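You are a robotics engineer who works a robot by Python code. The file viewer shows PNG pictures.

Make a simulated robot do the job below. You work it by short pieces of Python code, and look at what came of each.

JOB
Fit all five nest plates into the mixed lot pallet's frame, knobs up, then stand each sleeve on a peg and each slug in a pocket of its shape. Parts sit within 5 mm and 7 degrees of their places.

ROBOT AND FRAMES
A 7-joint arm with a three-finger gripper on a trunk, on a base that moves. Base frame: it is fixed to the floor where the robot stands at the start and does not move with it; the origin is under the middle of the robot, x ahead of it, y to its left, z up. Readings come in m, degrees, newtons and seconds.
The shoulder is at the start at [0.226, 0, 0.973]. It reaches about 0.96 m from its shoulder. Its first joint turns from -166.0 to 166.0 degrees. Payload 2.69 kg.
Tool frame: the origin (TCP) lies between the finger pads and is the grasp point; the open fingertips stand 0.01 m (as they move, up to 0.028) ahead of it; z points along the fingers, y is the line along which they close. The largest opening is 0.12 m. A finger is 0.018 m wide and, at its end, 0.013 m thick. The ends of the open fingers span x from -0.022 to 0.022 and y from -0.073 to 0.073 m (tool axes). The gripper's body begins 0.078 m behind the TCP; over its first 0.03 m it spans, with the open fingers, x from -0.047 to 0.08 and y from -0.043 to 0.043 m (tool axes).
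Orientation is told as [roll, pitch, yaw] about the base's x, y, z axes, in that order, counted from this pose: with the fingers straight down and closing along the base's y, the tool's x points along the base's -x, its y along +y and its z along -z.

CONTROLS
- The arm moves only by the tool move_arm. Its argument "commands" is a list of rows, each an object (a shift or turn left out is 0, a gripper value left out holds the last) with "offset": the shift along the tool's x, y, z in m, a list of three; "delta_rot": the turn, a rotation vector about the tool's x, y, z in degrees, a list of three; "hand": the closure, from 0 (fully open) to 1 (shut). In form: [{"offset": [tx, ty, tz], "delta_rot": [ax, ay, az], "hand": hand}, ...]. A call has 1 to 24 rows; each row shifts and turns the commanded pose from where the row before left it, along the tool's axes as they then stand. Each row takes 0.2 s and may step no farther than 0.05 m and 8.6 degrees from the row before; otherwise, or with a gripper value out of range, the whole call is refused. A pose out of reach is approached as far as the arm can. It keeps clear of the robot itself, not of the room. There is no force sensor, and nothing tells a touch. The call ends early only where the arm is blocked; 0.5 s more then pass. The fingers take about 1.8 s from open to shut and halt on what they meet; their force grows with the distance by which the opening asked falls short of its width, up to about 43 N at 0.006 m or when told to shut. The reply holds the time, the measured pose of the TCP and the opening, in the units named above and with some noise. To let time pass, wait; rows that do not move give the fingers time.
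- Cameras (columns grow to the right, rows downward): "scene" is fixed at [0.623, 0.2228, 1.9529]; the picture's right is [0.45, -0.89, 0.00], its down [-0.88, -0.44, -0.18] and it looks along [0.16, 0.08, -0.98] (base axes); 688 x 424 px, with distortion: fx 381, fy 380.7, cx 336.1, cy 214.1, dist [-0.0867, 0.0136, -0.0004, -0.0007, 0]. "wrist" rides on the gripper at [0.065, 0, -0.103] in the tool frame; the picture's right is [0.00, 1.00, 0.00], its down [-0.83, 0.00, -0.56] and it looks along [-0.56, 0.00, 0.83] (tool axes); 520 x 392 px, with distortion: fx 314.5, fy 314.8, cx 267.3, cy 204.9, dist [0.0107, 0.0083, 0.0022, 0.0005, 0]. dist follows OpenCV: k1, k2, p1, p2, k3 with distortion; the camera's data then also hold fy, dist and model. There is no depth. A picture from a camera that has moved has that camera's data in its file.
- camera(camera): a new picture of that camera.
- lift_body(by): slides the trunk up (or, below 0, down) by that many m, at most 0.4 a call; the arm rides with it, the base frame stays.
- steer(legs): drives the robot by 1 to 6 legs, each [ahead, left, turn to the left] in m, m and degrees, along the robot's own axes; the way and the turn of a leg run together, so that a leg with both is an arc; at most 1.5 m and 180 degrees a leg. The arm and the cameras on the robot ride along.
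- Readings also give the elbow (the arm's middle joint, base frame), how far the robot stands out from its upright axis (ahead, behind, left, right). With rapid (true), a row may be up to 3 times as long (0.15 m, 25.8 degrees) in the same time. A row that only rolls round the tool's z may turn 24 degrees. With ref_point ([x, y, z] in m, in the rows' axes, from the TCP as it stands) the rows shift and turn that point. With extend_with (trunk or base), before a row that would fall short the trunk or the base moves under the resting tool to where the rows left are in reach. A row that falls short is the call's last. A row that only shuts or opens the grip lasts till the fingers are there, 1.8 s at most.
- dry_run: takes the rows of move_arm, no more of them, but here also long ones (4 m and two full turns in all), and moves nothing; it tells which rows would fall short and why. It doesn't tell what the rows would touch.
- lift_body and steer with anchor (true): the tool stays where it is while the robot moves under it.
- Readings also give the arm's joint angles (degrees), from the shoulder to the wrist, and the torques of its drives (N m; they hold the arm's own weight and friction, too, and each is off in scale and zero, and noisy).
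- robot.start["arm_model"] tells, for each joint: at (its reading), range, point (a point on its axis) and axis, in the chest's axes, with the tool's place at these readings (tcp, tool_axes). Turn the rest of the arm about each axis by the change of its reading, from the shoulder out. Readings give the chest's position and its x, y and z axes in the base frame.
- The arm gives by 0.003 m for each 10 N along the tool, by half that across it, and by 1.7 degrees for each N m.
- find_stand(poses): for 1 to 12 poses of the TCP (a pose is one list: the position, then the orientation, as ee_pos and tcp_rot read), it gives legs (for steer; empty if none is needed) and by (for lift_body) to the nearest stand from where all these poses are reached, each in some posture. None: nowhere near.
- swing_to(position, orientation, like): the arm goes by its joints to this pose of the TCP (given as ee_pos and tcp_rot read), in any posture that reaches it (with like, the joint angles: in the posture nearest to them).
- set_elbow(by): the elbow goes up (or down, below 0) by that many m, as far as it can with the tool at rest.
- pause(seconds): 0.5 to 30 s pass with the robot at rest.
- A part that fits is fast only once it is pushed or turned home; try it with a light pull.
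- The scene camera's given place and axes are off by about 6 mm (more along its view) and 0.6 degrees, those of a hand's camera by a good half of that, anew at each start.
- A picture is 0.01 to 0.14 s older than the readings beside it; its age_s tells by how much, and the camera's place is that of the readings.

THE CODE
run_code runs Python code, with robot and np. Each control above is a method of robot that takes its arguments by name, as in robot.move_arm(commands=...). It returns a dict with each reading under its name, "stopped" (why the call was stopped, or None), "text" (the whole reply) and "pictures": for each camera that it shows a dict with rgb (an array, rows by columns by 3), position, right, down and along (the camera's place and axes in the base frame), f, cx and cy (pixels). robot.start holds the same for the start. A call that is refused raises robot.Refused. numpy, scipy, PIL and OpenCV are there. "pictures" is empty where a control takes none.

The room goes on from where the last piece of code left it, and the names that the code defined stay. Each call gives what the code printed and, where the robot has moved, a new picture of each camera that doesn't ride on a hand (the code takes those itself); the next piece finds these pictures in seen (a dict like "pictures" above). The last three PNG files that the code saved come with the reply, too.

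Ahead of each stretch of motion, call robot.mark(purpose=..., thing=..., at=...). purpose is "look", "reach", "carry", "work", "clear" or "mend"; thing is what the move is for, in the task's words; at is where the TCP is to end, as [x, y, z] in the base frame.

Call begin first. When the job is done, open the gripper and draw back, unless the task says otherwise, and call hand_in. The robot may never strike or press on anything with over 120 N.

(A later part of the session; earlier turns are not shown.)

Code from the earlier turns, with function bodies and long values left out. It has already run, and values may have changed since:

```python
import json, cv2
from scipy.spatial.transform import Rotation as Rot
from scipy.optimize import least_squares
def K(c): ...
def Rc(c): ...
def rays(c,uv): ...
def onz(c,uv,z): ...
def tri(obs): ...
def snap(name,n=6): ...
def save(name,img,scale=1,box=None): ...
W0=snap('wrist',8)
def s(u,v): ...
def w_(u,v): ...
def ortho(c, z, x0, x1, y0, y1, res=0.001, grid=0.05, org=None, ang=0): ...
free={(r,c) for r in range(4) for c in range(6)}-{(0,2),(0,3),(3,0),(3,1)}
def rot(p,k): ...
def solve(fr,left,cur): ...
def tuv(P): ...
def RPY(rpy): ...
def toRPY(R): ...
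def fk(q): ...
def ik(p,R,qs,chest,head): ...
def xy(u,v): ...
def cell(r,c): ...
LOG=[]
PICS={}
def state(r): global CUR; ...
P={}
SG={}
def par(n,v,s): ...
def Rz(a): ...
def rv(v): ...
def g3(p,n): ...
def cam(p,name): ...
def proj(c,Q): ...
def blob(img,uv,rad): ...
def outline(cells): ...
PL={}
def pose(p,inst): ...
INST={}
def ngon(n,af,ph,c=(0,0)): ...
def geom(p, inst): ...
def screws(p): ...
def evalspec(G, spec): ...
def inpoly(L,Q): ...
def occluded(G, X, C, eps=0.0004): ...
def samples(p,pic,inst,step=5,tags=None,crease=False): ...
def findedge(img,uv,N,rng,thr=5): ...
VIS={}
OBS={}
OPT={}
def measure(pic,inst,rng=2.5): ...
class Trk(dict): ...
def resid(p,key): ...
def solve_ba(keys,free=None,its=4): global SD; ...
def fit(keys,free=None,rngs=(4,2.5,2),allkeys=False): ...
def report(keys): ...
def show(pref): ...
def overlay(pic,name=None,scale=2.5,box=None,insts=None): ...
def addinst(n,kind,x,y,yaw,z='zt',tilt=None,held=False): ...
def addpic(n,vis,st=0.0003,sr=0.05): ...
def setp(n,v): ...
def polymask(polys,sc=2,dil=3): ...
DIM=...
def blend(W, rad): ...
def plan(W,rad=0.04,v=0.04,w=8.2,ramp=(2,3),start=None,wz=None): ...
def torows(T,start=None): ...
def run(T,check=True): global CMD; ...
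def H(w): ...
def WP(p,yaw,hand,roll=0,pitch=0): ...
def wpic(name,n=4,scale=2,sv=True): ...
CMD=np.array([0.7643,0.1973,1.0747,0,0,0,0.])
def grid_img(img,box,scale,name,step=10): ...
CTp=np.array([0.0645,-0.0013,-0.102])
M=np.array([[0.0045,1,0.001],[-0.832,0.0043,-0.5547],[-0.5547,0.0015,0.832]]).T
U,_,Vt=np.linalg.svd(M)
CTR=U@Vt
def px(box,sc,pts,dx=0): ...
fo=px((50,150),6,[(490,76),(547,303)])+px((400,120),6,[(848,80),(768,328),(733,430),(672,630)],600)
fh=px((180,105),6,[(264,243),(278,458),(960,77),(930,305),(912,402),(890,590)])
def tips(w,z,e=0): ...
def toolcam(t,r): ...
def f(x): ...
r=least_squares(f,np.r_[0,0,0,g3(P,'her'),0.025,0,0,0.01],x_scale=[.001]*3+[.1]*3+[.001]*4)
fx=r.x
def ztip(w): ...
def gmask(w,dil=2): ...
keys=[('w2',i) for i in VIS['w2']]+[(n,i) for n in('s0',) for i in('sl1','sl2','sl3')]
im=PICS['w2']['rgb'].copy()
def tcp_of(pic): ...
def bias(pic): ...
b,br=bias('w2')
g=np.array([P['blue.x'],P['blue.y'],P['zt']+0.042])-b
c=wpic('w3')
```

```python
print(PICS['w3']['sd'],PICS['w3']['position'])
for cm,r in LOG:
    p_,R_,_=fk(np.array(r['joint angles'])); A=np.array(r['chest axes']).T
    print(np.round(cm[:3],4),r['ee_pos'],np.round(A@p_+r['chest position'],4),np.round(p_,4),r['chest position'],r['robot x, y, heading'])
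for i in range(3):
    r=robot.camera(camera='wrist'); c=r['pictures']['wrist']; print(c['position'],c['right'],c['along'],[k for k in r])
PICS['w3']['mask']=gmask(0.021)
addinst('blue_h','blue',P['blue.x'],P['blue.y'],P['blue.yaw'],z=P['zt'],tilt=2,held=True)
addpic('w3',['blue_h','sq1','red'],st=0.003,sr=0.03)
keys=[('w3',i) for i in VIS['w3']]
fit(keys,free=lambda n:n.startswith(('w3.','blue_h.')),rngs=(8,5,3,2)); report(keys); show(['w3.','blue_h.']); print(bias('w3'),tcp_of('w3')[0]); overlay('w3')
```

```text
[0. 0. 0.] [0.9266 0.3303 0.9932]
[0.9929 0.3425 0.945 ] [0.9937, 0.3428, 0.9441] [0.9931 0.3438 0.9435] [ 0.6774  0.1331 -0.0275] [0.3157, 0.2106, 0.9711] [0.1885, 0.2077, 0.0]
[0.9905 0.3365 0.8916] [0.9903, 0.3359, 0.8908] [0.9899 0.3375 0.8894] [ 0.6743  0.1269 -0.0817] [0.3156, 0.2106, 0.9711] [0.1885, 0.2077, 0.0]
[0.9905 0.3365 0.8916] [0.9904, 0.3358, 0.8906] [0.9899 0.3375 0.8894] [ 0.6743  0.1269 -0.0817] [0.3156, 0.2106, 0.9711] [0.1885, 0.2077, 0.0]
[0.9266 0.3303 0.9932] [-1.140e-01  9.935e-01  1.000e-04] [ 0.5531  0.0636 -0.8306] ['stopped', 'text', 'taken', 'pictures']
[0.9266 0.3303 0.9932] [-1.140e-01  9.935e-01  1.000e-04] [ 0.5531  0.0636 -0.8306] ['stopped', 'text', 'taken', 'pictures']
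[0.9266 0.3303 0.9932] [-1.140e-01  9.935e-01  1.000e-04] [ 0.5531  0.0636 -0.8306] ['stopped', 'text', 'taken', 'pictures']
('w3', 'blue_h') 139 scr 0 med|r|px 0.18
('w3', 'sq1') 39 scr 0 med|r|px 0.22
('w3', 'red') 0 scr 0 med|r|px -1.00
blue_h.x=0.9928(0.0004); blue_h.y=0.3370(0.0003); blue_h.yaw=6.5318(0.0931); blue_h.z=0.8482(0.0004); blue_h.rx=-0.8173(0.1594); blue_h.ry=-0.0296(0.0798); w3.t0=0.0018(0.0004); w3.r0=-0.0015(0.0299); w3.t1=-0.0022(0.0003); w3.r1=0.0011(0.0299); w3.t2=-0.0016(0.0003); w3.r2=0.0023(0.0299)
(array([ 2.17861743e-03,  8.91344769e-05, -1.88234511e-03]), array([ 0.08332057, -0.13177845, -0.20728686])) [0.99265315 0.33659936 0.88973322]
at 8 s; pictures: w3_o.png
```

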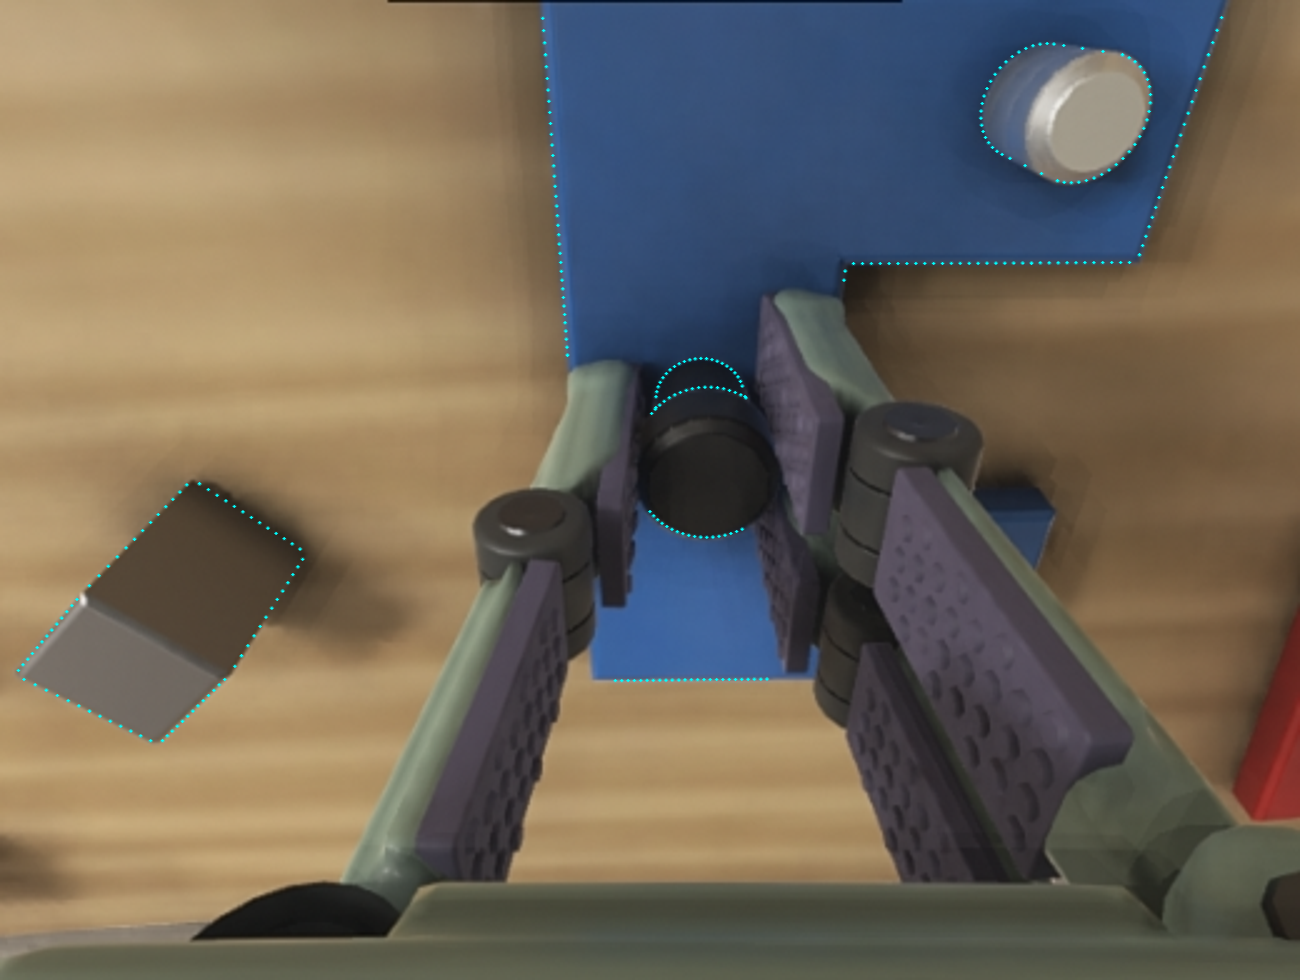

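```python
def addpic(n,vis,st=0.0009,sr=0.08):
    VIS[n]=vis; c=PICS[n]
    if n[0]!='s':
        Rt=Rc(c)@CTR.T; d=(c['ee']-(np.array(c['position'])-Rt@CTp))*0.5
        for i in range(3): par(n+'.t%d'%i,d[i],st); par(n+'.r%d'%i,0,sr)
        if 'mask' not in c: c['mask']=gmask(c['w'])
for n in ('w0','w1','w2','w3'): addpic(n,VIS[n])
solve_ba(list(OBS),its=6); show(['zt','zp','pitch','gap','pal.','blue.','blue_h.'])
for n in ('w2','w3'): print(bias(n))
def cellp(r,c,z=0): 
    R,t=pose(P,'pal'); X=R@np.array([(1.5-r)*P['pitch'],(2.5-c)*P['pitch'],0])+t; X[2]=z; return X
TARGET={'blue':((1,0),180),'red':((0,4),180),'orange':((2,2),270),'green':((2,3),180),'yellow':((2,5),180)}
def runfast(W,rad=0.04,v=0.04,w=12,**k):
    global ROLL_OK
    if ROLL_OK:
        try: return run(plan(W,rad=rad,v=v,w=w,**k))
        except robot.Refused as e: print('refused',e); ROLL_OK=False
    return run(plan(W,rad=rad,v=v,w=8.2,**k))
ROLL_OK=True
h=CMD[6]; tg=cellp(1,0,0.930); ye=CMD[5]+(P['pal.yaw']-180-P['blue_h.yaw'])
robot.mark(purpose='carry',thing='blue nest plate',at=[float(tg[0]),float(tg[1]),0.907])
runfast([WP(CMD[:3]+[0,0,0.075],CMD[5]-4,h),WP(tg+[0,0,0.038],ye+2,h),WP(tg,ye,h)],rad=0.03)
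c=wpic('w4')
```

```text
zt=0.8494(0.0011); zp=0.8735(0.0011); pitch=0.0500(0.0001); gap=0.0006(0.0000); pal.x=0.7223(0.0009); pal.y=0.1751(0.0007); pal.yaw=11.4770(0.1203); blue.x=0.9911(0.0011); blue.y=0.3374(0.0009); blue.yaw=6.5176(0.1455); blue_h.x=0.9911(0.0011); blue_h.y=0.3373(0.0009); blue_h.yaw=6.5332(0.1926); blue_h.z=0.8492(0.0011); blue_h.rx=-0.9227(0.2520); blue_h.ry=0.0815(0.1367)
(array([ 0.00078451,  0.00089759, -0.00064446]), array([ 0.21904244, -0.19193463, -0.18621082]))
(array([ 0.00074076,  0.00049075, -0.00116138]), array([ 0.0855523 , -0.13404348, -0.20228784]))
refused row 3 steps farther than a row can; nothing moved
t 13.4 pos [0.7228, 0.3042, 0.9293] rot [-0.1, 0.0, -168.6] w 0.0208 q [55.3, 111.1, -64.6, 129.2, -57.7, 94.6, 68.6] stopped None
  rows 25 meas-cmd mm [ 0.9  1.6 -0.7] deg [ 0.1   0.02 -0.04] tq [-0.33, 15.13, 6.46, -1.81, -0.14, 0.12, 0.01]
at 13 s; pictures: scene, w4.png
```

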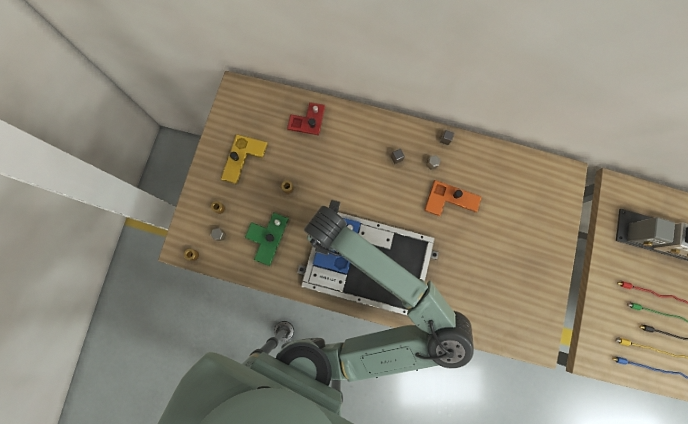

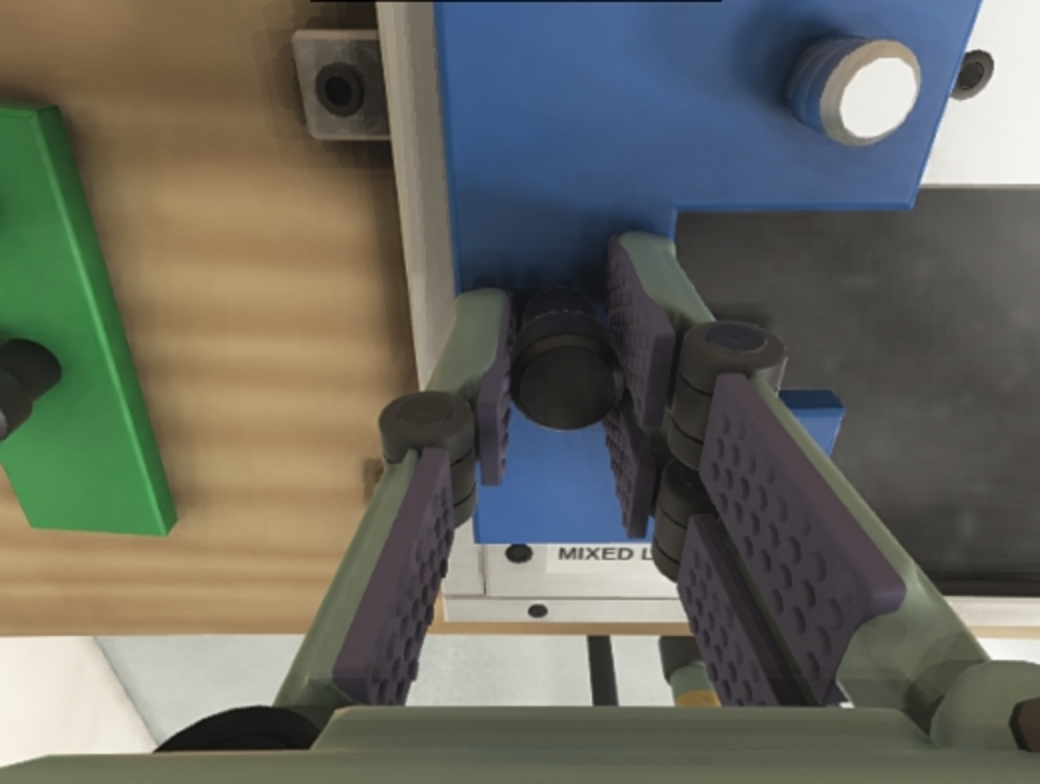

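```python
def carryinst(new,old,pold,pnew):
    p0,R0_=tcp_of(pold); p1,R1_=tcp_of(pnew); R,t=pose(P,old)
    Rn=R1_@R0_.T@R; tn=p1+R1_@R0_.T@(t-p0)
    yaw=np.degrees(np.arctan2(Rn[1,0],Rn[0,0])); tl=np.degrees(Rot.from_matrix(Rn@Rz(yaw).T).as_rotvec())
    addinst(new,INST[old]['kind'],tn[0],tn[1],yaw,z=tn[2],tilt=2,held=True); P[new+'.rx'],P[new+'.ry']=tl[:2]
def wrap(a,m=360): return (a+m/2)%m-m/2
def plate_err(inst):
    k=INST[inst]['kind']; (r_,c_),a=TARGET[k]; R,t=pose(P,inst); Rp,tp=pose(P,'pal')
    e=Rp.T@(t-cellp(r_,c_,P['zp'])); ey=wrap(P[inst+'.yaw']-P['pal.yaw']-a)
    print(inst,'offset in pallet axes mm',np.round(e*1000,2),'yaw',round(ey,2),'tilt',[round(P.get(inst+q,0),2) for q in('.rx','.ry')]); return e,ey
addpic('w4',['pal','blue_4','green']); carryinst('blue_4','blue_h','w3','w4')
keys=[('w4',i) for i in VIS['w4']]
fit(keys,free=lambda n:n.startswith(('w4.','blue_4.')),rngs=(6,4)); fit(keys,rngs=(3,2),allkeys=True); report(keys)
show(['w4.','het*','her*','pal.','green.']); show(DIM); print(bias('w4')); plate_err('blue_4'); overlay('w4')
```

```text
('w4', 'pal') 55 scr 3 med|r|px 0.18
('w4', 'blue_4') 124 scr 0 med|r|px 0.20
('w4', 'green') 68 scr 0 med|r|px 0.17
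het0=-0.0051(0.0004); her0=-0.0862(0.0647); het1=0.0011(0.0005); her1=0.2784(0.0846); het2=-0.0020(0.0008); her2=0.0069(0.1095); pal.x=0.7226(0.0005); pal.y=0.1747(0.0005); pal.yaw=11.4947(0.1199); green.x=0.6564(0.0007); green.y=0.4569(0.0007); green.yaw=5.7689(0.1594); w4.t0=0.0001(0.0008); w4.r0=0.0246(0.0700); w4.t1=0.0009(0.0007); w4.r1=-0.0388(0.0645); w4.t2=-0.0001(0.0005); w4.r2=-0.1096(0.0580)
zt=0.8492(0.0011); zp=0.8737(0.0010); t=0.0101(0.0002); pitch=0.0501(0.0001); gap=0.0006(0.0000); ks=0.0084(0.0001); kr=0.0113(0.0001); kh0=0.0184(0.0003); kh1=0.0287(0.0002); sqp=0.0299(0.0004); hxp=0.0334(0.0003); pr=0.0079(0.0000); ph=0.0183(0.0003); oa=0.1163(0.0002); ob=0.1664(0.0003); ia=0.1006(0.0002); ib=0.1504(0.0003); bg=0.0007(0.0001); bz=0.0014(0.0003); sa=0.1085(0.0002); sb=0.1301(0.0003); sz=0.0018(0.0002); bd=0.0371(0.0001); b1a=0.0751(0.0002); b2b=0.1002(0.0003); sqw=0.0278(0.0001); sqh=0.0381(0.0003); hxw=0.0312(0.0007); hxh=0.0361(0.0011); slr=0.0140(0.0040); slh=0.0350(0.0005); sli=0.0084(0.0003); red_ph=-0.4838(2.6913); orange_ph=0.3280(1.3594); blue_ph=30.4905(1.2218); yellow_ph=29.9992(3.0000)
(array([ 0.00037807,  0.00104778, -0.00092264]), array([ 0.19588681,  0.09935509, -0.02709154]))
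blue_4 offset in pallet axes mm [ 0.13  1.19 13.91] yaw 0.17 tilt [np.float64(0.82), np.float64(-0.09)]
at 13 s; pictures: w4_o.png
```

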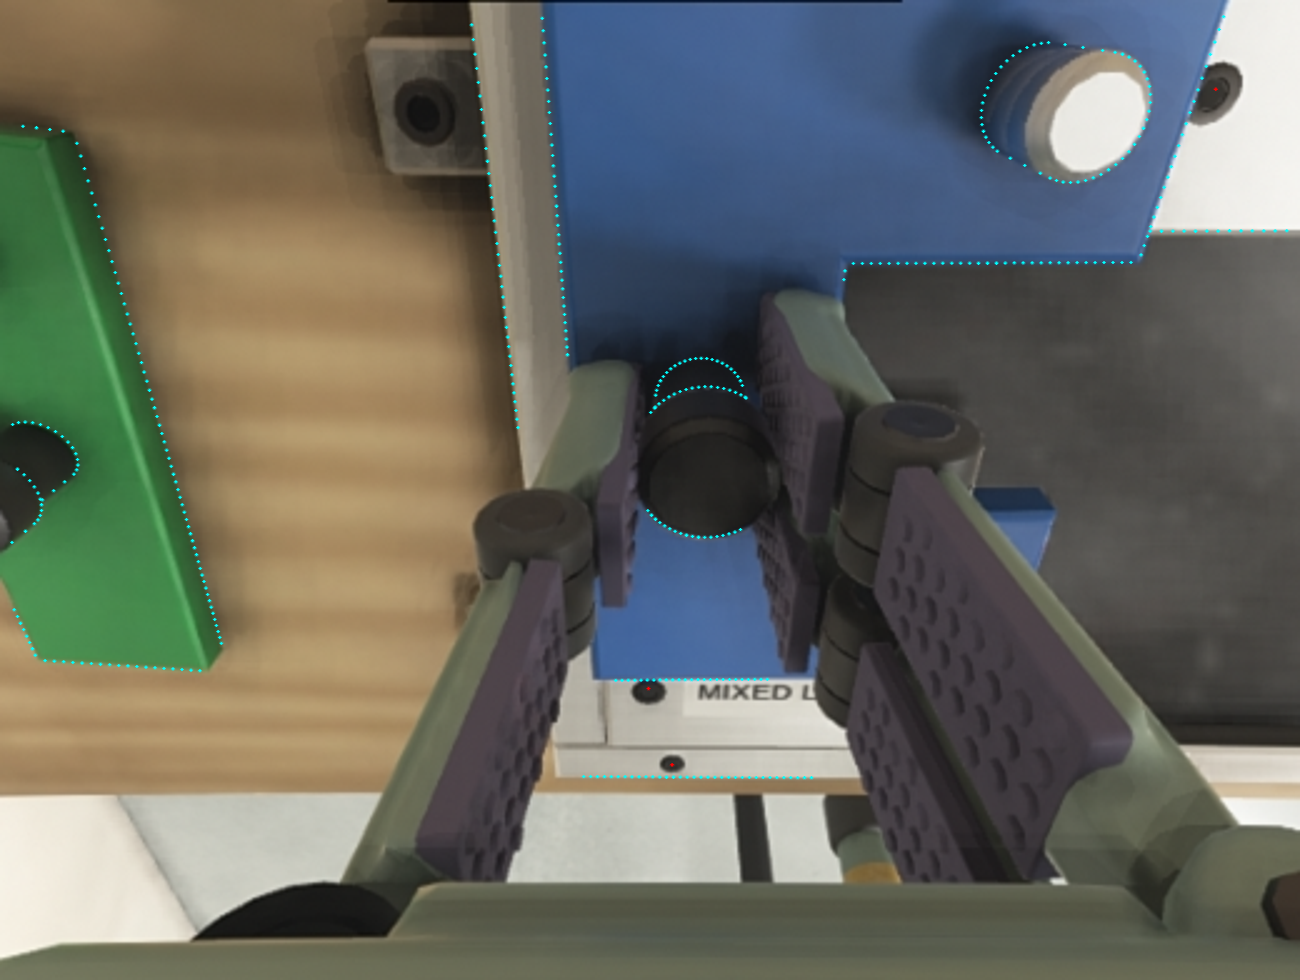

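```python
def hit_a(pic,uv,a):
    c=cam(P,pic); R,t=pose(P,'pal'); d=rays(c,uv)@R; o=R.T@(c['position']-t); s_=(a-o[0])/d[:,0]; return o+d*s_[:,None]
def hit_b(pic,uv,b):
    c=cam(P,pic); R,t=pose(P,'pal'); d=rays(c,uv)@R; o=R.T@(c['position']-t); s_=(b-o[1])/d[:,1]; return o+d*s_[:,None]
g_=PICS['w4']['rgb'].mean(2)
pr=g_[280:320,490:515].mean(1); 
for v,x in zip(range(280,320),pr): print(v,round(x),np.round(hit_a('w4',[(502,v)],-P['ia'])[0,2]*1000,1),end=' | ')
print()
g_=PICS['w1']['rgb'].mean(2)
for u in range(414,430): print(u,round(g_[58:62,u].mean()),np.round(hit_b('w1',[(u,59.5)],P['ib'])[0,2]*1000,1),end=' | ')
print()
g_=PICS['w0']['rgb'].mean(2)
for u in range(378,392): print(u,round(g_[258:262,u].mean()),np.round(hit_b('w0',[(u,259.5)],-0.0493)[0,2]*1000,1),end=' | ')
save('a.png',np.clip(PICS['w0']['rgb']*1.6,0,255),8,(290,220,450,310))
```

```text
280 62 -19.1 | 281 57 -18.1 | 282 54 -17.0 | 283 53 -16.0 | 284 51 -14.9 | 285 49 -13.9 | 286 40 -12.9 | 287 40 -11.9 | 288 40 -10.9 | 289 35 -9.8 | 290 38 -8.8 | 291 43 -7.9 | 292 45 -6.9 | 293 46 -5.9 | 294 45 -4.9 | 295 43 -4.0 | 296 41 -3.0 | 297 44 -2.1 | 298 104 -1.1 | 299 185 -0.2 | 300 189 0.8 | 301 197 1.7 | 302 213 2.6 | 303 213 3.5 | 304 209 4.4 | 305 206 5.3 | 306 204 6.2 | 307 205 7.1 | 308 207 8.0 | 309 209 8.9 | 310 213 9.8 | 311 216 10.6 | 312 213 11.5 | 313 185 12.3 | 314 182 13.2 | 315 185 14.0 | 316 187 14.9 | 317 189 15.7 | 318 192 16.5 | 319 220 17.4 | 
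414 46 -24.5 | 415 45 -22.1 | 416 44 -19.8 | 417 43 -17.5 | 418 41 -15.2 | 419 37 -13.0 | 420 36 -10.8 | 421 58 -8.6 | 422 80 -6.4 | 423 81 -4.3 | 424 85 -2.2 | 425 150 -0.2 | 426 214 1.8 | 427 214 3.9 | 428 173 5.8 | 429 161 7.8 | 
378 49 -30.8 | 379 48 -26.0 | 380 47 -21.3 | 381 43 -16.7 | 382 48 -12.3 | 383 98 -7.9 | 384 106 -3.7 | 385 135 0.3 | 386 197 4.3 | 387 190 8.2 | 388 185 12.0 | 389 185 15.7 | 390 185 19.3 | 391 184 22.8 |
at 13 s; pictures: a.png
```

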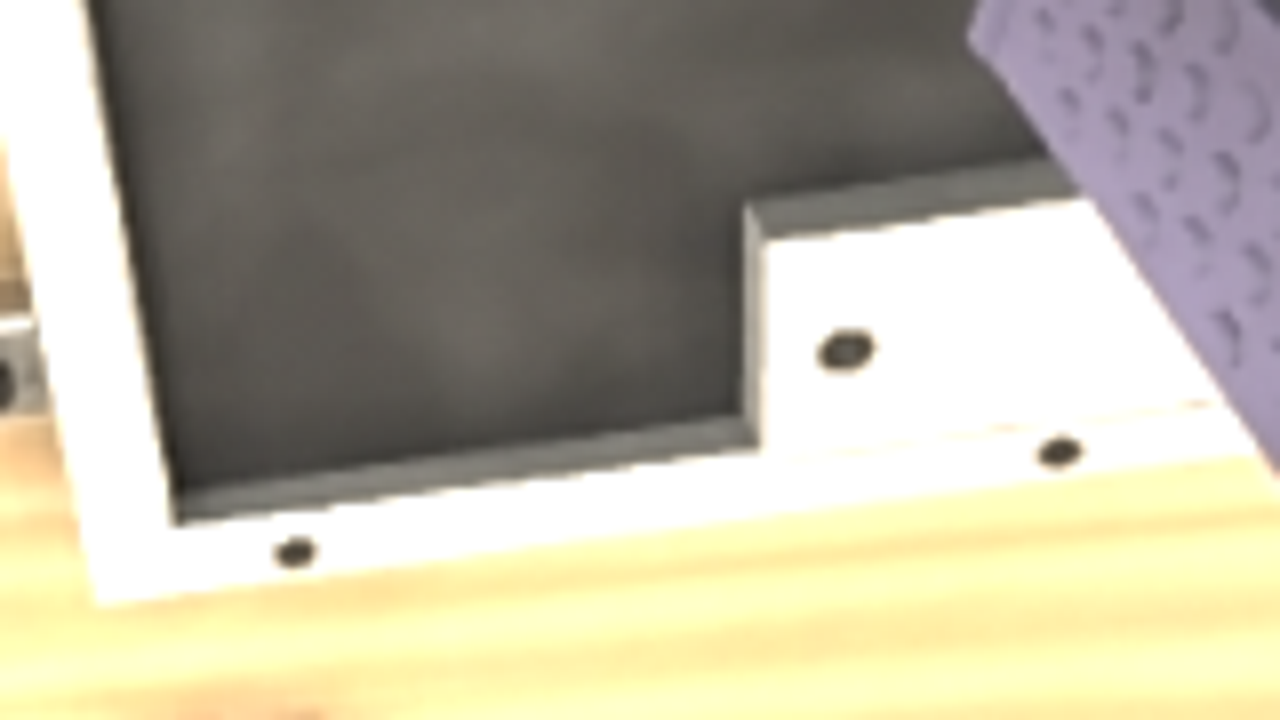

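```python
FLOOR=-0.0086
def lower(e,ey,dz,extra=0.0,v=0.006):
    Rp,_=pose(P,'pal'); d=-Rp@np.r_[e[:2],0]
    a=CMD.copy(); a[:3]+=d; a[5]-=ey; a[2]-=min(0.005,dz*0.25)
    b=a.copy(); b[2]=CMD[2]-dz-extra
    n=max(3,int(np.ceil((a[2]-b[2])/v)))
    s_=np.linspace(0,1,n+1)[1:]; s_=1-(1-s_)**1.4
    return run([a]+[a+(b-a)*t for t in s_],check=False)
e,ey=plate_err('blue_4')
lower(e,ey,e[2]-FLOOR)
c=wpic('w5',sv=False)
addpic('w5',['pal','blue_5','green']); carryinst('blue_5','blue_4','w4','w5')
keys=[('w5',i) for i in VIS['w5']]
fit(keys,free=lambda n:n.startswith(('w5.','blue_5.')),rngs=(6,4,2.5,2)); report(keys); print(bias('w5')); plate_err('blue_5'); overlay('w5',scale=2); save('w5.png',c['rgb'],2)
```

```text
blue_4 offset in pallet axes mm [ 0.13  1.19 13.91] yaw 0.17 tilt [np.float64(0.82), np.float64(-0.09)]
t 14.5 pos [0.7227, 0.3028, 0.9075] rot [-0.1, -0.3, -168.6] w 0.0208 q [55.4, 110.0, -67.5, 131.0, -60.1, 92.7, 69.0] stopped None
  rows 4 meas-cmd mm [0.7 1.4 0. ] deg [0.04 0.31 0.13] tq [-0.87, 16.19, 6.27, -1.59, -0.3, 0.06, -0.03]
('w5', 'pal') 95 scr 2 med|r|px 0.15
('w5', 'blue_5') 124 scr 0 med|r|px 0.12
('w5', 'green') 43 scr 0 med|r|px 0.10
(array([ 0.00052732,  0.00112271, -0.00035083]), array([0.01264417, 0.15323614, 0.13759845]))
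blue_5 offset in pallet axes mm [ 0.01 -0.15 -7.59] yaw -0.05 tilt [np.float64(0.29), np.float64(0.34)]
at 14 s; pictures: scene, w5_o.png, w5.png
```

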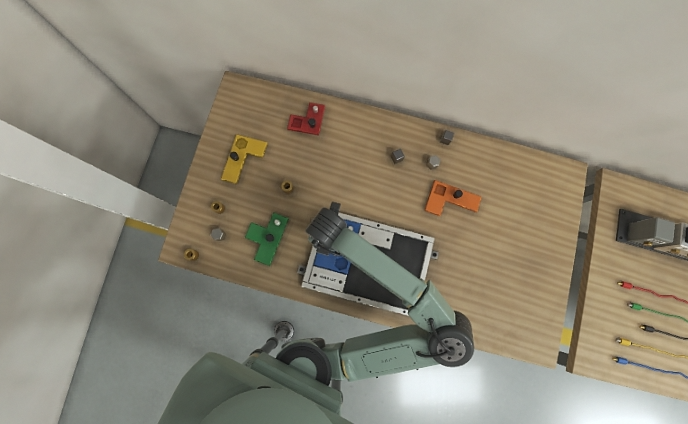

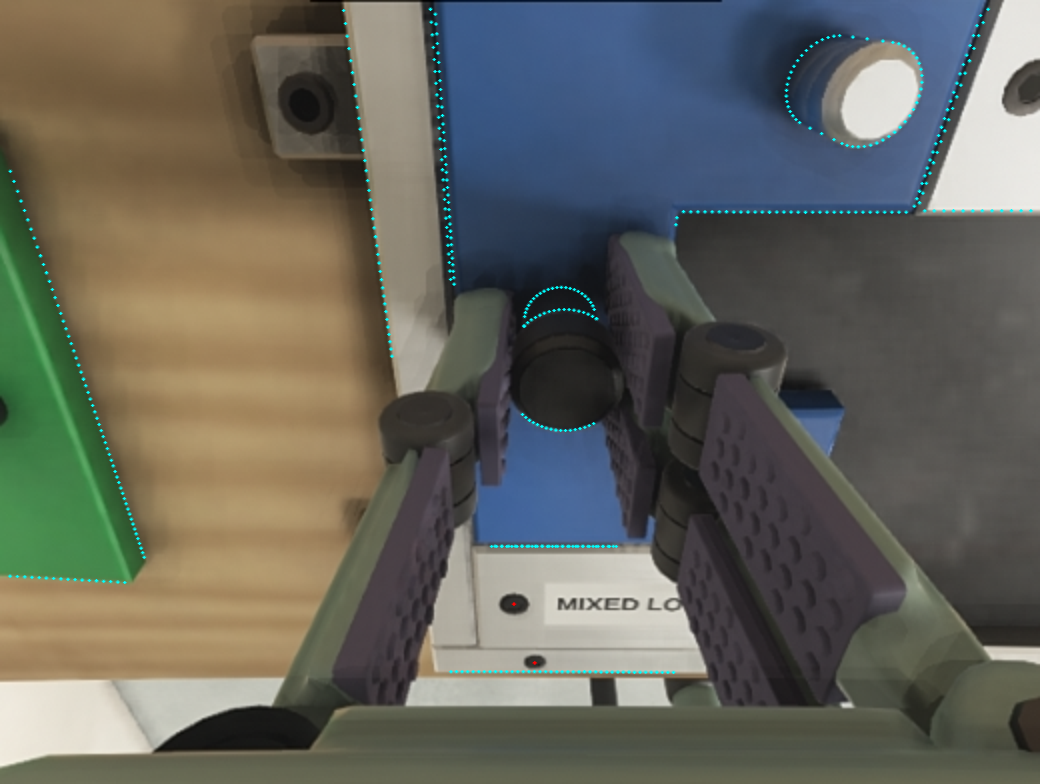

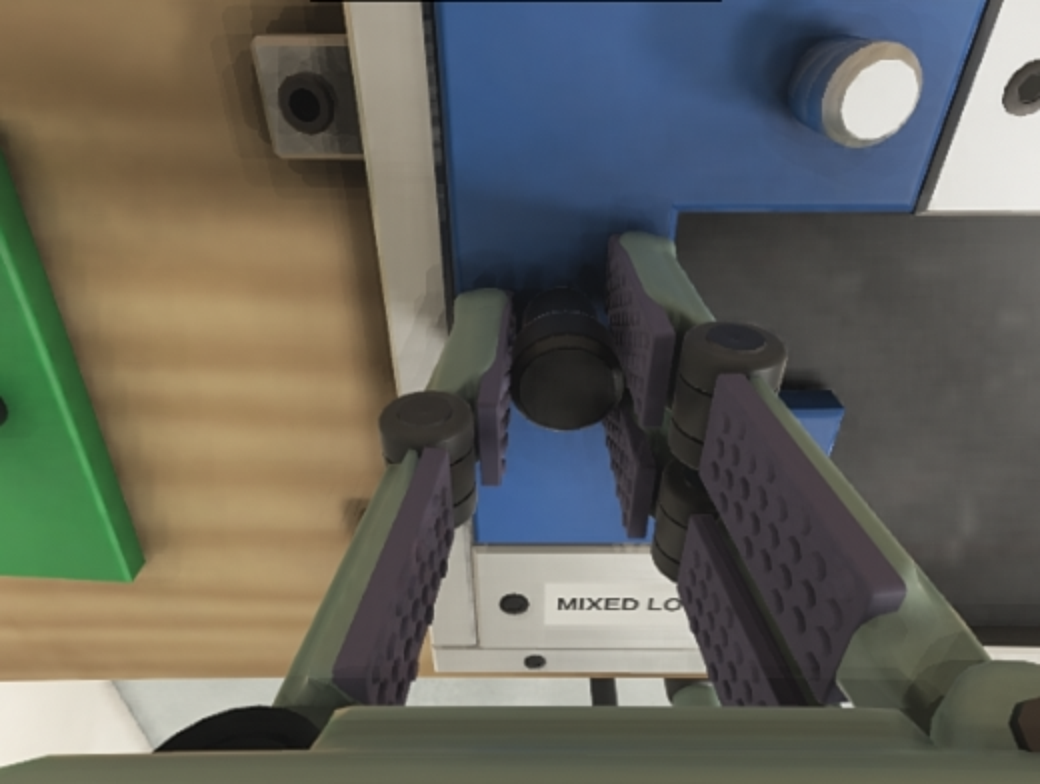

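```python
FLOOR=-0.008
BIAS=np.array([0.0006,0.0009,-0.0007])
def fl(p): return [round(float(x),4) for x in p]
def release(thing,w,dz):
    robot.mark(purpose='clear',thing=thing,at=fl(CMD[:3]+[0,0,dz]))
    a=CMD.copy(); a[6]=H(w); b=a.copy(); b[2]+=dz
    return run([a]+list(plan([b],start=a,v=0.025,ramp=(2,1.5))),check=False)
def shut(w):
    a=CMD.copy(); a[6]=H(w); return run([a],check=False)
def seat(new,old):
    addinst(new,INST[old]['kind'],P[old+'.x'],P[old+'.y'],P[old+'.yaw'],z='zf'); INST[new]['held']=True
par('zf',P['zp']+FLOOR,0.002)
release('blue nest plate',0.04,0.045)
c=wpic('w6',sv=False); seat('B','blue_5'); addpic('w6',['pal','B','green'])
keys=[('w6',i) for i in VIS['w6']]
fit(keys,free=lambda n:n.startswith(('w6.','B.')),rngs=(5,3)); fit(keys,rngs=(2,),allkeys=True); report(keys); print(bias('w6')); plate_err('B'); show(['zf','zp','zt','green.','gap']); overlay('w6',scale=2)
g=np.array([P['green.x'],P['green.y'],P['zt']+0.042])-BIAS; y=P['green.yaw']-180
robot.mark(purpose='reach',thing='green nest plate',at=fl(g))
run(plan([WP(np.r_[g[:2],0.955],y,H(0.045)),WP(g,y,H(0.04))],rad=0.025,v=0.035))
shut(0.008); c=wpic('w7')
```

```text
t 16.3 pos [0.7212, 0.303, 0.9512] rot [-0.1, -0.1, -169.0] w 0.04 q [55.6, 112.7, -62.1, 126.9, -55.0, 96.4, 68.0] stopped None
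  rows 5 meas-cmd mm [-0.8  1.6 -1.3] deg [ 0.08  0.12 -0.27] tq [-0.48, 15.34, 6.22, -2.06, 0.03, 0.27, -0.02]
('w6', 'pal') 109 scr 2 med|r|px 0.07
('w6', 'B') 154 scr 0 med|r|px 0.46
('w6', 'green') 83 scr 0 med|r|px 0.21
(array([ 5.10718175e-05,  1.04591122e-03, -3.33927880e-04]), array([ 0.07742562,  0.07198179, -0.27971055]))
B offset in pallet axes mm [-0.   -0.06 -7.08] yaw 0.03 tilt [0, 0]
zt=0.8484(0.0009); zp=0.8736(0.0009); gap=0.0006(0.0000); green.x=0.6561(0.0006); green.y=0.4571(0.0006); green.yaw=5.8908(0.1341); zf=0.8665(0.0009)
t 18.6 pos [0.6561, 0.4581, 0.8904] rot [0.0, 0.0, -174.3] w 0.0402 q [24.0, 110.2, -72.4, 128.4, -63.5, 90.3, 101.9] stopped None
  rows 9 meas-cmd mm [ 0.6  1.9 -0.7] deg [ 0.    0.   -0.19] tq [-0.34, 16.2, 6.61, -1.15, -0.02, 0.23, -0.06]
t 19.6 pos [0.6562, 0.458, 0.8905] rot [0.0, 0.0, -174.3] w 0.0212 q [24.0, 110.2, -72.4, 128.4, -63.5, 90.3, 101.9] stopped None
  rows 1 meas-cmd mm [ 0.7  1.8 -0.6] deg [ 0.    0.   -0.19] tq [-0.79, 15.95, 6.36, -1.39, -0.07, 0.12, -0.06]
at 20 s; pictures: scene, w6_o.png, w7.png
```

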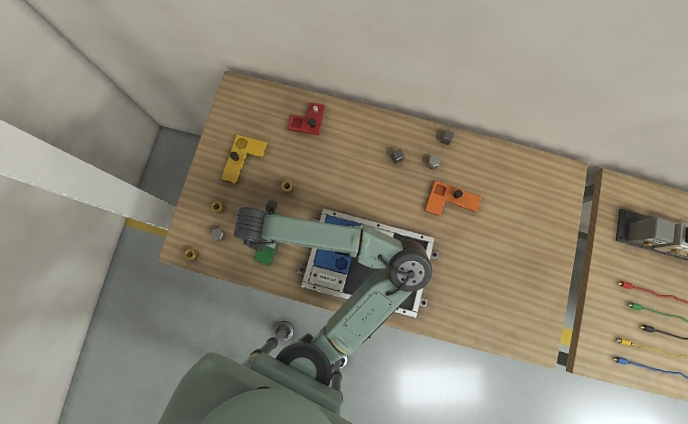

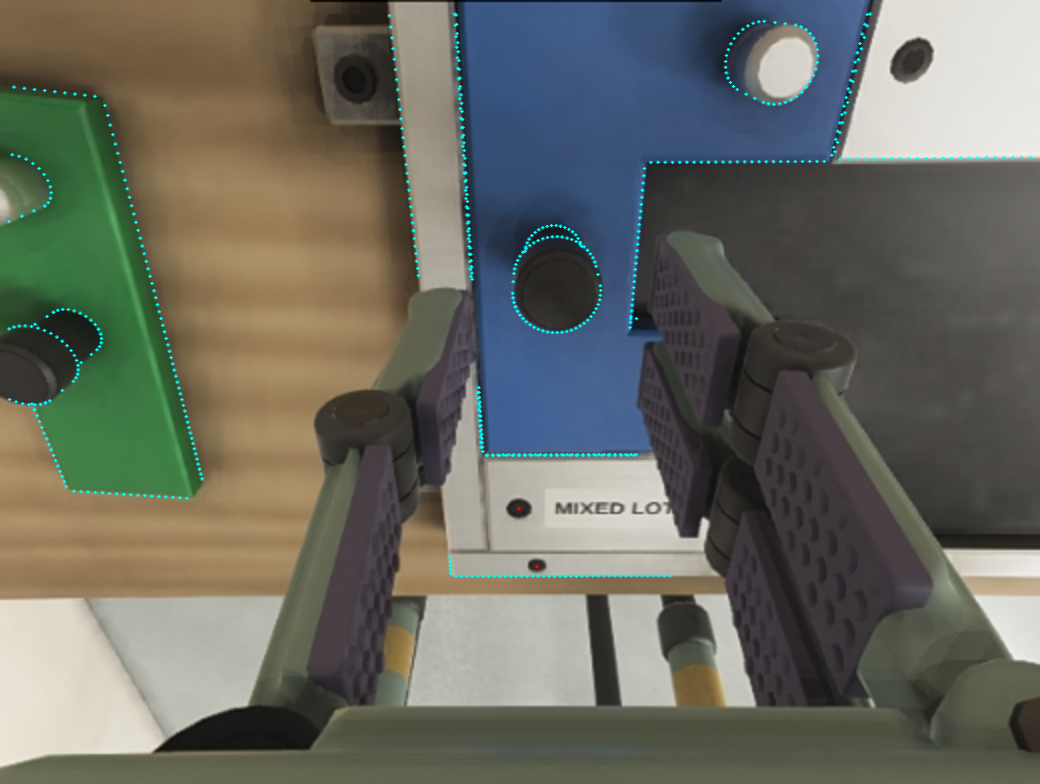

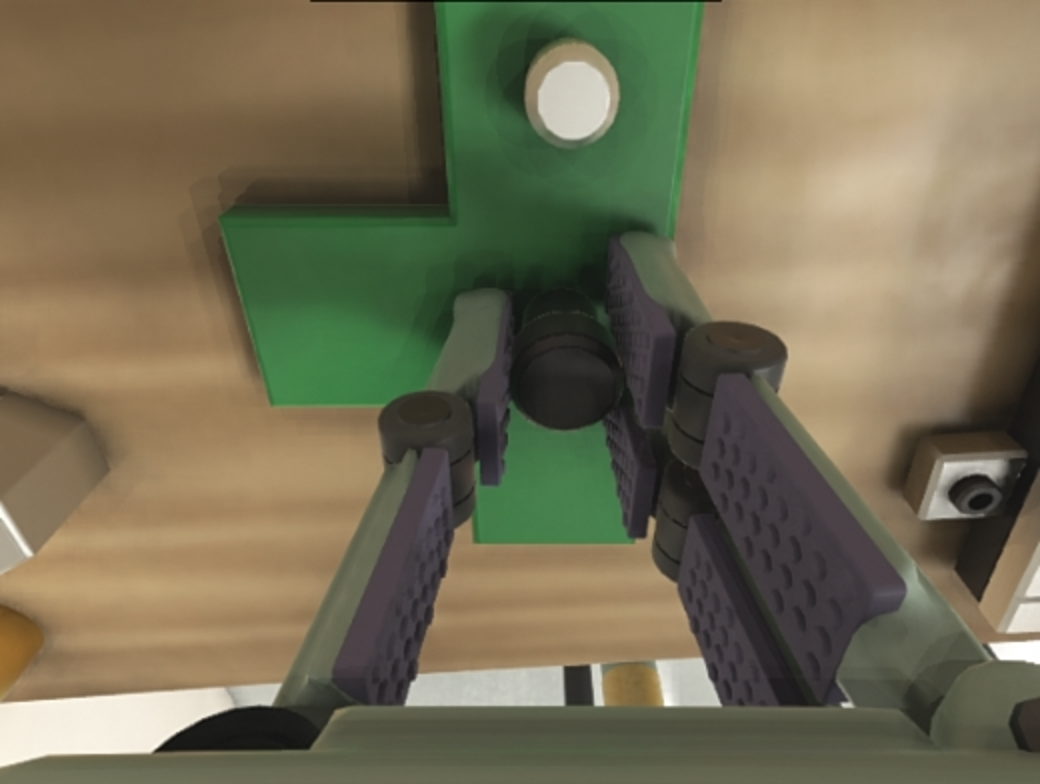

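```python
SEATED={}
def cells_of(kind):
    (r_,c_),a=TARGET[kind]; R=Rz(a)[:2,:2]
    return {(int(round(r_-(R@np.array(k))[0])),int(round(c_-(R@np.array(k))[1]))) for k in PL[kind]['cells']}
_samples=samples
def samples(p,pic,inst,step=5,tags=None,crease=False):
    S,uv,N=_samples(p,pic,inst,step,tags,crease)
    if INST[inst]['kind'] in PL and len(S):
        R,t=pose(p,inst); Rp,tp=pose(p,'pal'); q=Rp.T@(t-tp)
        if abs(q[0])<0.11 and abs(q[1])<0.16 and q[2]<-0.002:
            fr=set(free)
            for o in VIS[pic]:
                if INST[o]['kind'] in PL and (o==inst or INST[o]['z']=='zf'): fr-=cells_of(INST[o]['kind'])
            G=geom(p,inst); L=G[0][1]; keep=np.ones(len(S),bool); X=evalspec(G,S)
            for j,s_ in enumerate(S):
                if s_[0]==0:
                    i=int(s_[2]); d=L[(i+1)%len(L)]-L[i]; no=np.r_[d[1],-d[0],0]/np.linalg.norm(d)
                    a=Rp.T@(R@(X[j]+no*0.01)+t-tp)
                    keep[j]=(int(round(1.5-a[0]/0.05)),int(round(2.5-a[1]/0.05))) in fr
            S,uv,N=S[keep],uv[keep],N[keep]
    return S,uv,N
fit([('w6','B')],rngs=(2,),allkeys=True); report([('w6','B')]); plate_err('B'); show(['zf','zp'])
def inhand(pic,new,old,vis=()):
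    addpic(pic,[new]+list(vis)); addinst(new,INST[old]['kind'],P[old+'.x'],P[old+'.y'],P[old+'.yaw'],z=P['zt'],tilt=0.3,held=True)
    keys=[(pic,i) for i in VIS[pic]]
    fit(keys,free=lambda n:n.startswith((pic+'.',new+'.')),rngs=(8,5,3,2)); report(keys)
    p_,R_=tcp_of(pic); R,t=pose(P,new); ty=toRPY(R_)[2]
    print('in hand mm',np.round(R_.T@(t-p_)*1000,2),'rel yaw',round(wrap(P[new+'.yaw']-ty),2))
    return R_.T@(t-p_),wrap(P[new+'.yaw']-ty)
off,ry=inhand('w7','green_7','green')
def carry_plate(name,ry,yaw_near,lift=0.07,hover=0.012,lead=12,via=None):
    (r_,c_),a=TARGET[name]; h=CMD[6]
    ye=P['pal.yaw']+a-ry; ye=yaw_near+wrap(ye-yaw_near); sg=np.sign(ye-CMD[5])
    tg=cellp(r_,c_,P['zp']+0.042+hover)-BIAS
    robot.mark(purpose='carry',thing=name+' nest plate',at=fl(tg-[0,0,hover-FLOOR]))
    W=[WP(CMD[:3]+[0,0,lift],CMD[5]+sg*lead,h)]+(via or [])+[WP(np.r_[tg[:2],CMD[2]+lift],ye-sg*4,h),WP(tg,ye,h)]
    T=plan(W,rad=0.03,w=8.55,v=0.045,ramp=(1.5,1.8)); print(len(T)); return T
T=carry_plate('green',ry,11,lift=0.075,lead=22); print(np.round(T[:,[0,1,2,5]],3))
```

```text
('w6', 'B') 92 scr 0 med|r|px 0.11
B offset in pallet axes mm [-0.3  -0.79 -9.02] yaw -0.06 tilt [0, 0]
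zp=0.8741(0.0009); zf=0.8650(0.0009)
('w7', 'green_7') 144 scr 0 med|r|px 0.15
in hand mm [-0.7   0.36 42.18] rel yaw -179.99
24
[[ 6.55000e-01  4.56000e-01  9.04000e-01 -1.70267e+02]
 [ 6.55000e-01  4.56000e-01  9.32000e-01 -1.62033e+02]
 [ 6.56000e-01  4.52000e-01  9.54000e-01 -1.53800e+02]
 [ 6.58000e-01  4.42000e-01  9.63000e-01 -1.45566e+02]
 [ 6.60000e-01  4.27000e-01  9.66000e-01 -1.37333e+02]
 [ 6.62000e-01  4.11000e-01  9.66000e-01 -1.29100e+02]
 [ 6.65000e-01  3.95000e-01  9.66000e-01 -1.20866e+02]
 [ 6.67000e-01  3.79000e-01  9.66000e-01 -1.12633e+02]
 [ 6.69000e-01  3.63000e-01  9.66000e-01 -1.04399e+02]
 [ 6.72000e-01  3.47000e-01  9.66000e-01 -9.61660e+01]
 [ 6.74000e-01  3.31000e-01  9.66000e-01 -8.79320e+01]
 [ 6.77000e-01  3.15000e-01  9.66000e-01 -7.96990e+01]
 [ 6.79000e-01  2.99000e-01  9.66000e-01 -7.14650e+01]
 [ 6.82000e-01  2.83000e-01  9.66000e-01 -6.32320e+01]
 [ 6.84000e-01  2.66000e-01  9.66000e-01 -5.49980e+01]
 [ 6.86000e-01  2.50000e-01  9.66000e-01 -4.67650e+01]
 [ 6.89000e-01  2.34000e-01  9.66000e-01 -3.85310e+01]
 [ 6.91000e-01  2.18000e-01  9.66000e-01 -3.02980e+01]
 [ 6.94000e-01  2.02000e-01  9.66000e-01 -2.20640e+01]
 [ 6.96000e-01  1.86000e-01  9.66000e-01 -1.38310e+01]
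 [ 6.98000e-01  1.70000e-01  9.66000e-01 -5.59700e+00]
 [ 7.01000e-01  1.55000e-01  9.62000e-01  2.63600e+00]
 [ 7.02000e-01  1.44000e-01  9.43000e-01  9.88300e+00]
 [ 7.02000e-01  1.44000e-01  9.29000e-01  1.14920e+01]]
at 20 s; pictures: none, as the robot has not moved
```

```python
def hover_fit(pic,new,old,oldpic,vis,show_=True):
    c=wpic(pic,sv=False); addpic(pic,['pal',new]+list(vis)); carryinst(new,old,oldpic,pic)
    keys=[(pic,i) for i in VIS[pic]]
    fit(keys,free=lambda n:n.startswith((pic+'.',new+'.')),rngs=(6,4,3)); fit(keys,rngs=(2,),allkeys=True); report(keys); print('bias',bias(pic))
    p_,R_=tcp_of(pic); R,t=pose(P,new); print('in hand mm',np.round(R_.T@(t-p_)*1000,2),'rel yaw',round(wrap(P[new+'.yaw']-toRPY(R_)[2]),2))
    if show_: overlay(pic)
run(T)
hover_fit('w8','green_8','green_7','w7',['B']); e,ey=plate_err('green_8'); plate_err('B'); show(['pal.','het*','her*','zf','zp'])
```

```text
t 24.9 pos [0.7024, 0.1445, 0.9287] rot [-0.3, -0.3, 11.2] w 0.0212 q [84.1, 104.6, -59.9, 133.5, -58.6, 100.3, -135.1] stopped None
  rows 24 meas-cmd mm [ 0.1  0.2 -0.1] deg [-0.24 -0.35 -0.29] tq [-0.76, 15.26, 6.21, -1.55, 0.1, 0.22, 0.01]
('w8', 'pal') 163 scr 2 med|r|px 0.11
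('w8', 'green_8') 158 scr 0 med|r|px 0.09
('w8', 'B') 46 scr 0 med|r|px 0.16
bias (array([0.00053804, 0.00092679, 0.00033504]), array([-0.19074023, -0.16941657, -0.15914463]))
in hand mm [-0.35  0.56 41.93] rel yaw -179.73
green_8 offset in pallet axes mm [ 0.41  0.52 13.75] yaw 0.09 tilt [np.float64(-0.3), np.float64(0.24)]
B offset in pallet axes mm [ 0.27 -0.44 -7.52] yaw -0.08 tilt [0, 0]
het0=-0.0050(0.0003); her0=0.0212(0.0468); het1=0.0011(0.0005); her1=0.2679(0.0750); het2=-0.0019(0.0007); her2=-0.0278(0.1002); zp=0.8734(0.0009); pal.x=0.7224(0.0004); pal.y=0.1747(0.0004); pal.yaw=11.5170(0.1129); zf=0.8659(0.0009)
at 25 s; pictures: scene, w8_o.png
```

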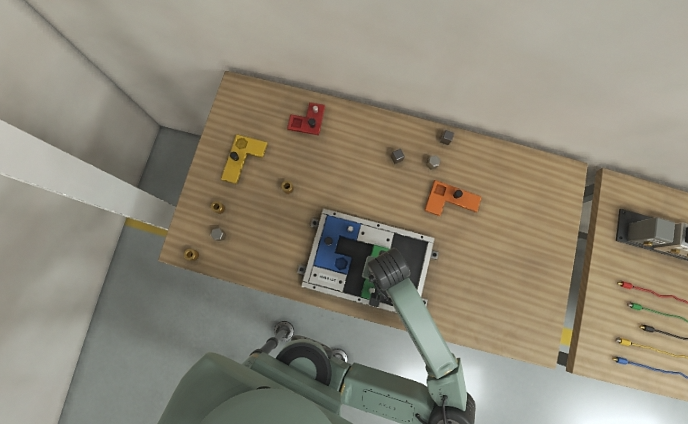

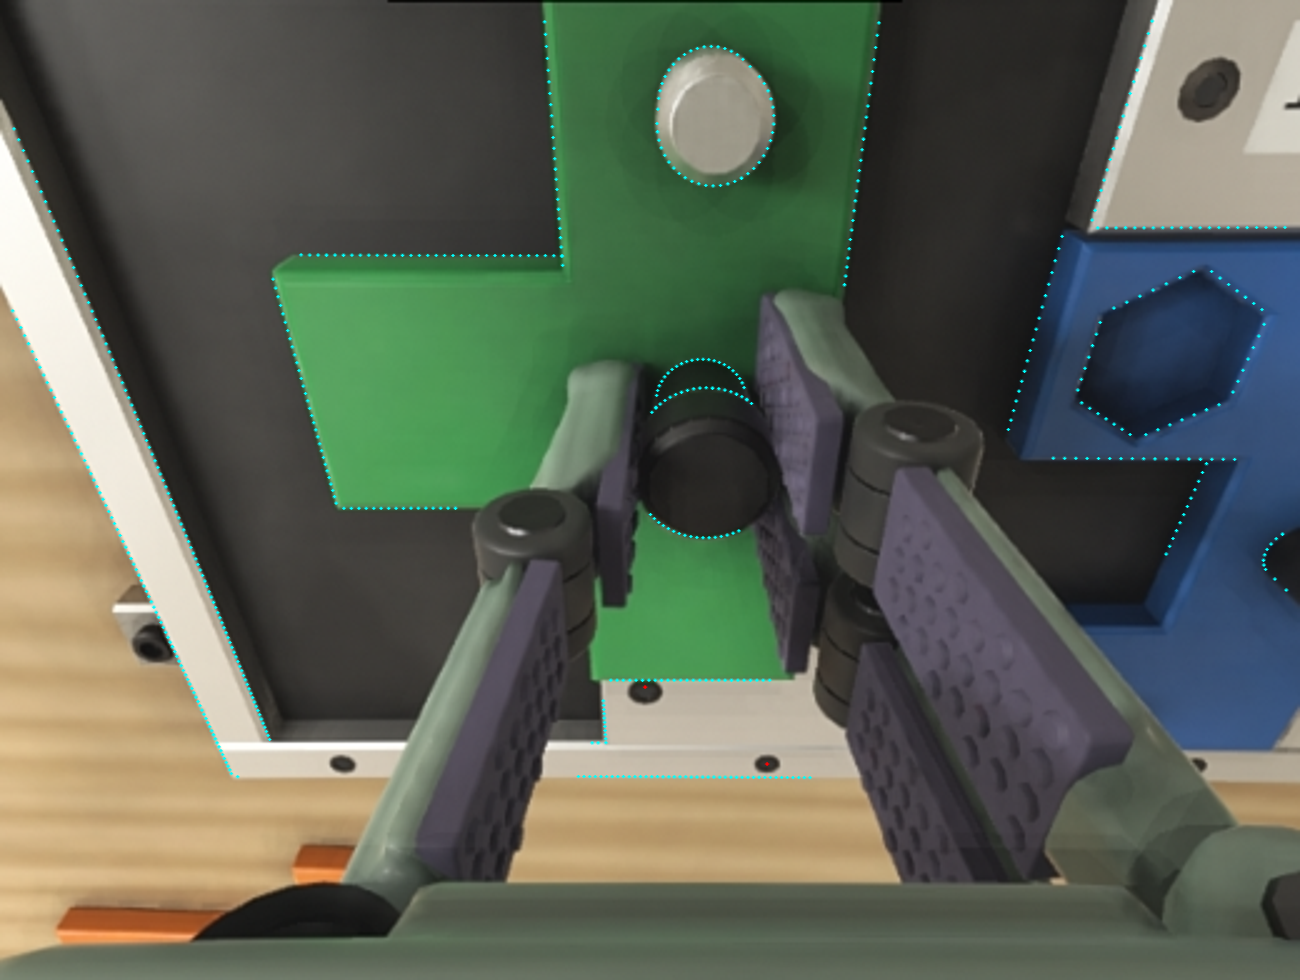

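```python
_measure=measure
def measure(pic,inst,rng=2.5):
    _measure(pic,inst,rng)
    if inst=='pal':
        c=cam(P,pic); R,t=pose(P,inst); sc=screws(P); mk=PICS[pic].get('mask')
        for k in list(OBS[(pic,inst)]['scr']):
            a=np.arange(8)*np.pi/4; X=(np.array(sc[k])+np.c_[np.cos(a),np.sin(a),0*a]*0.006)@R.T+t
            bad=False
            for o in VIS[pic]:
                if o!='pal':
                    Ro,to=pose(P,o); bad|=occluded(geom(P,o),(X-to)@Ro,Ro.T@(c['position']-to)).any()
            if bad: del OBS[(pic,inst)]['scr'][k]
fit([(n,'pal') for n in ('w4','w5','w6','w8')],rngs=(2,),allkeys=True)
e,ey=plate_err('green_8')
def seated_fit(pic,new,old,oldpic,vis):
    c=wpic(pic,sv=False); addpic(pic,['pal',new]+list(vis)); carryinst(new,old,oldpic,pic)
    for q in ('.rx','.ry'): SG[new+q]=0.5
    keys=[(pic,i) for i in VIS[pic]]
    fit(keys,free=lambda n:n.startswith((pic+'.',new+'.')),rngs=(6,4,2.5,2)); report(keys); print('bias',bias(pic)); save(pic+'.png',c['rgb'],2)
    p_,R_=tcp_of(pic); R,t=pose(P,new); print('in hand mm',np.round(R_.T@(t-p_)*1000,2),'rel yaw',round(wrap(P[new+'.yaw']-toRPY(R_)[2]),2))
lower(e,ey,e[2]-FLOOR)
seated_fit('w9','green_9','green_8','w8',['B']); plate_err('green_9');
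```

```text
green_8 offset in pallet axes mm [ 0.34  0.5  13.82] yaw 0.08 tilt [np.float64(-0.28), np.float64(0.25)]
t 26.0 pos [0.7021, 0.1452, 0.9105] rot [-0.1, 0.7, 11.2] w 0.0212 q [84.1, 104.1, -62.7, 134.5, -60.1, 99.0, -135.1] stopped None
  rows 4 meas-cmd mm [0.1 1.4 3.6] deg [-0.24  0.67 -0.21] tq [-0.18, 15.13, 3.96, 0.39, 0.55, 0.81, -0.01]
('w9', 'pal') 177 scr 2 med|r|px 0.13
('w9', 'green_9') 143 scr 0 med|r|px 0.13
('w9', 'B') 46 scr 0 med|r|px 0.21
bias (array([0.0008272 , 0.00135427, 0.00405523]), array([-0.22063043,  0.69932337, -0.20266931]))
in hand mm [ 0.51  0.52 41.64] rel yaw -179.82
green_9 offset in pallet axes mm [-1.03  0.43 -3.96] yaw -0.13 tilt [np.float64(-0.48), np.float64(2.5)]
at 26 s; pictures: scene, w9.png
```

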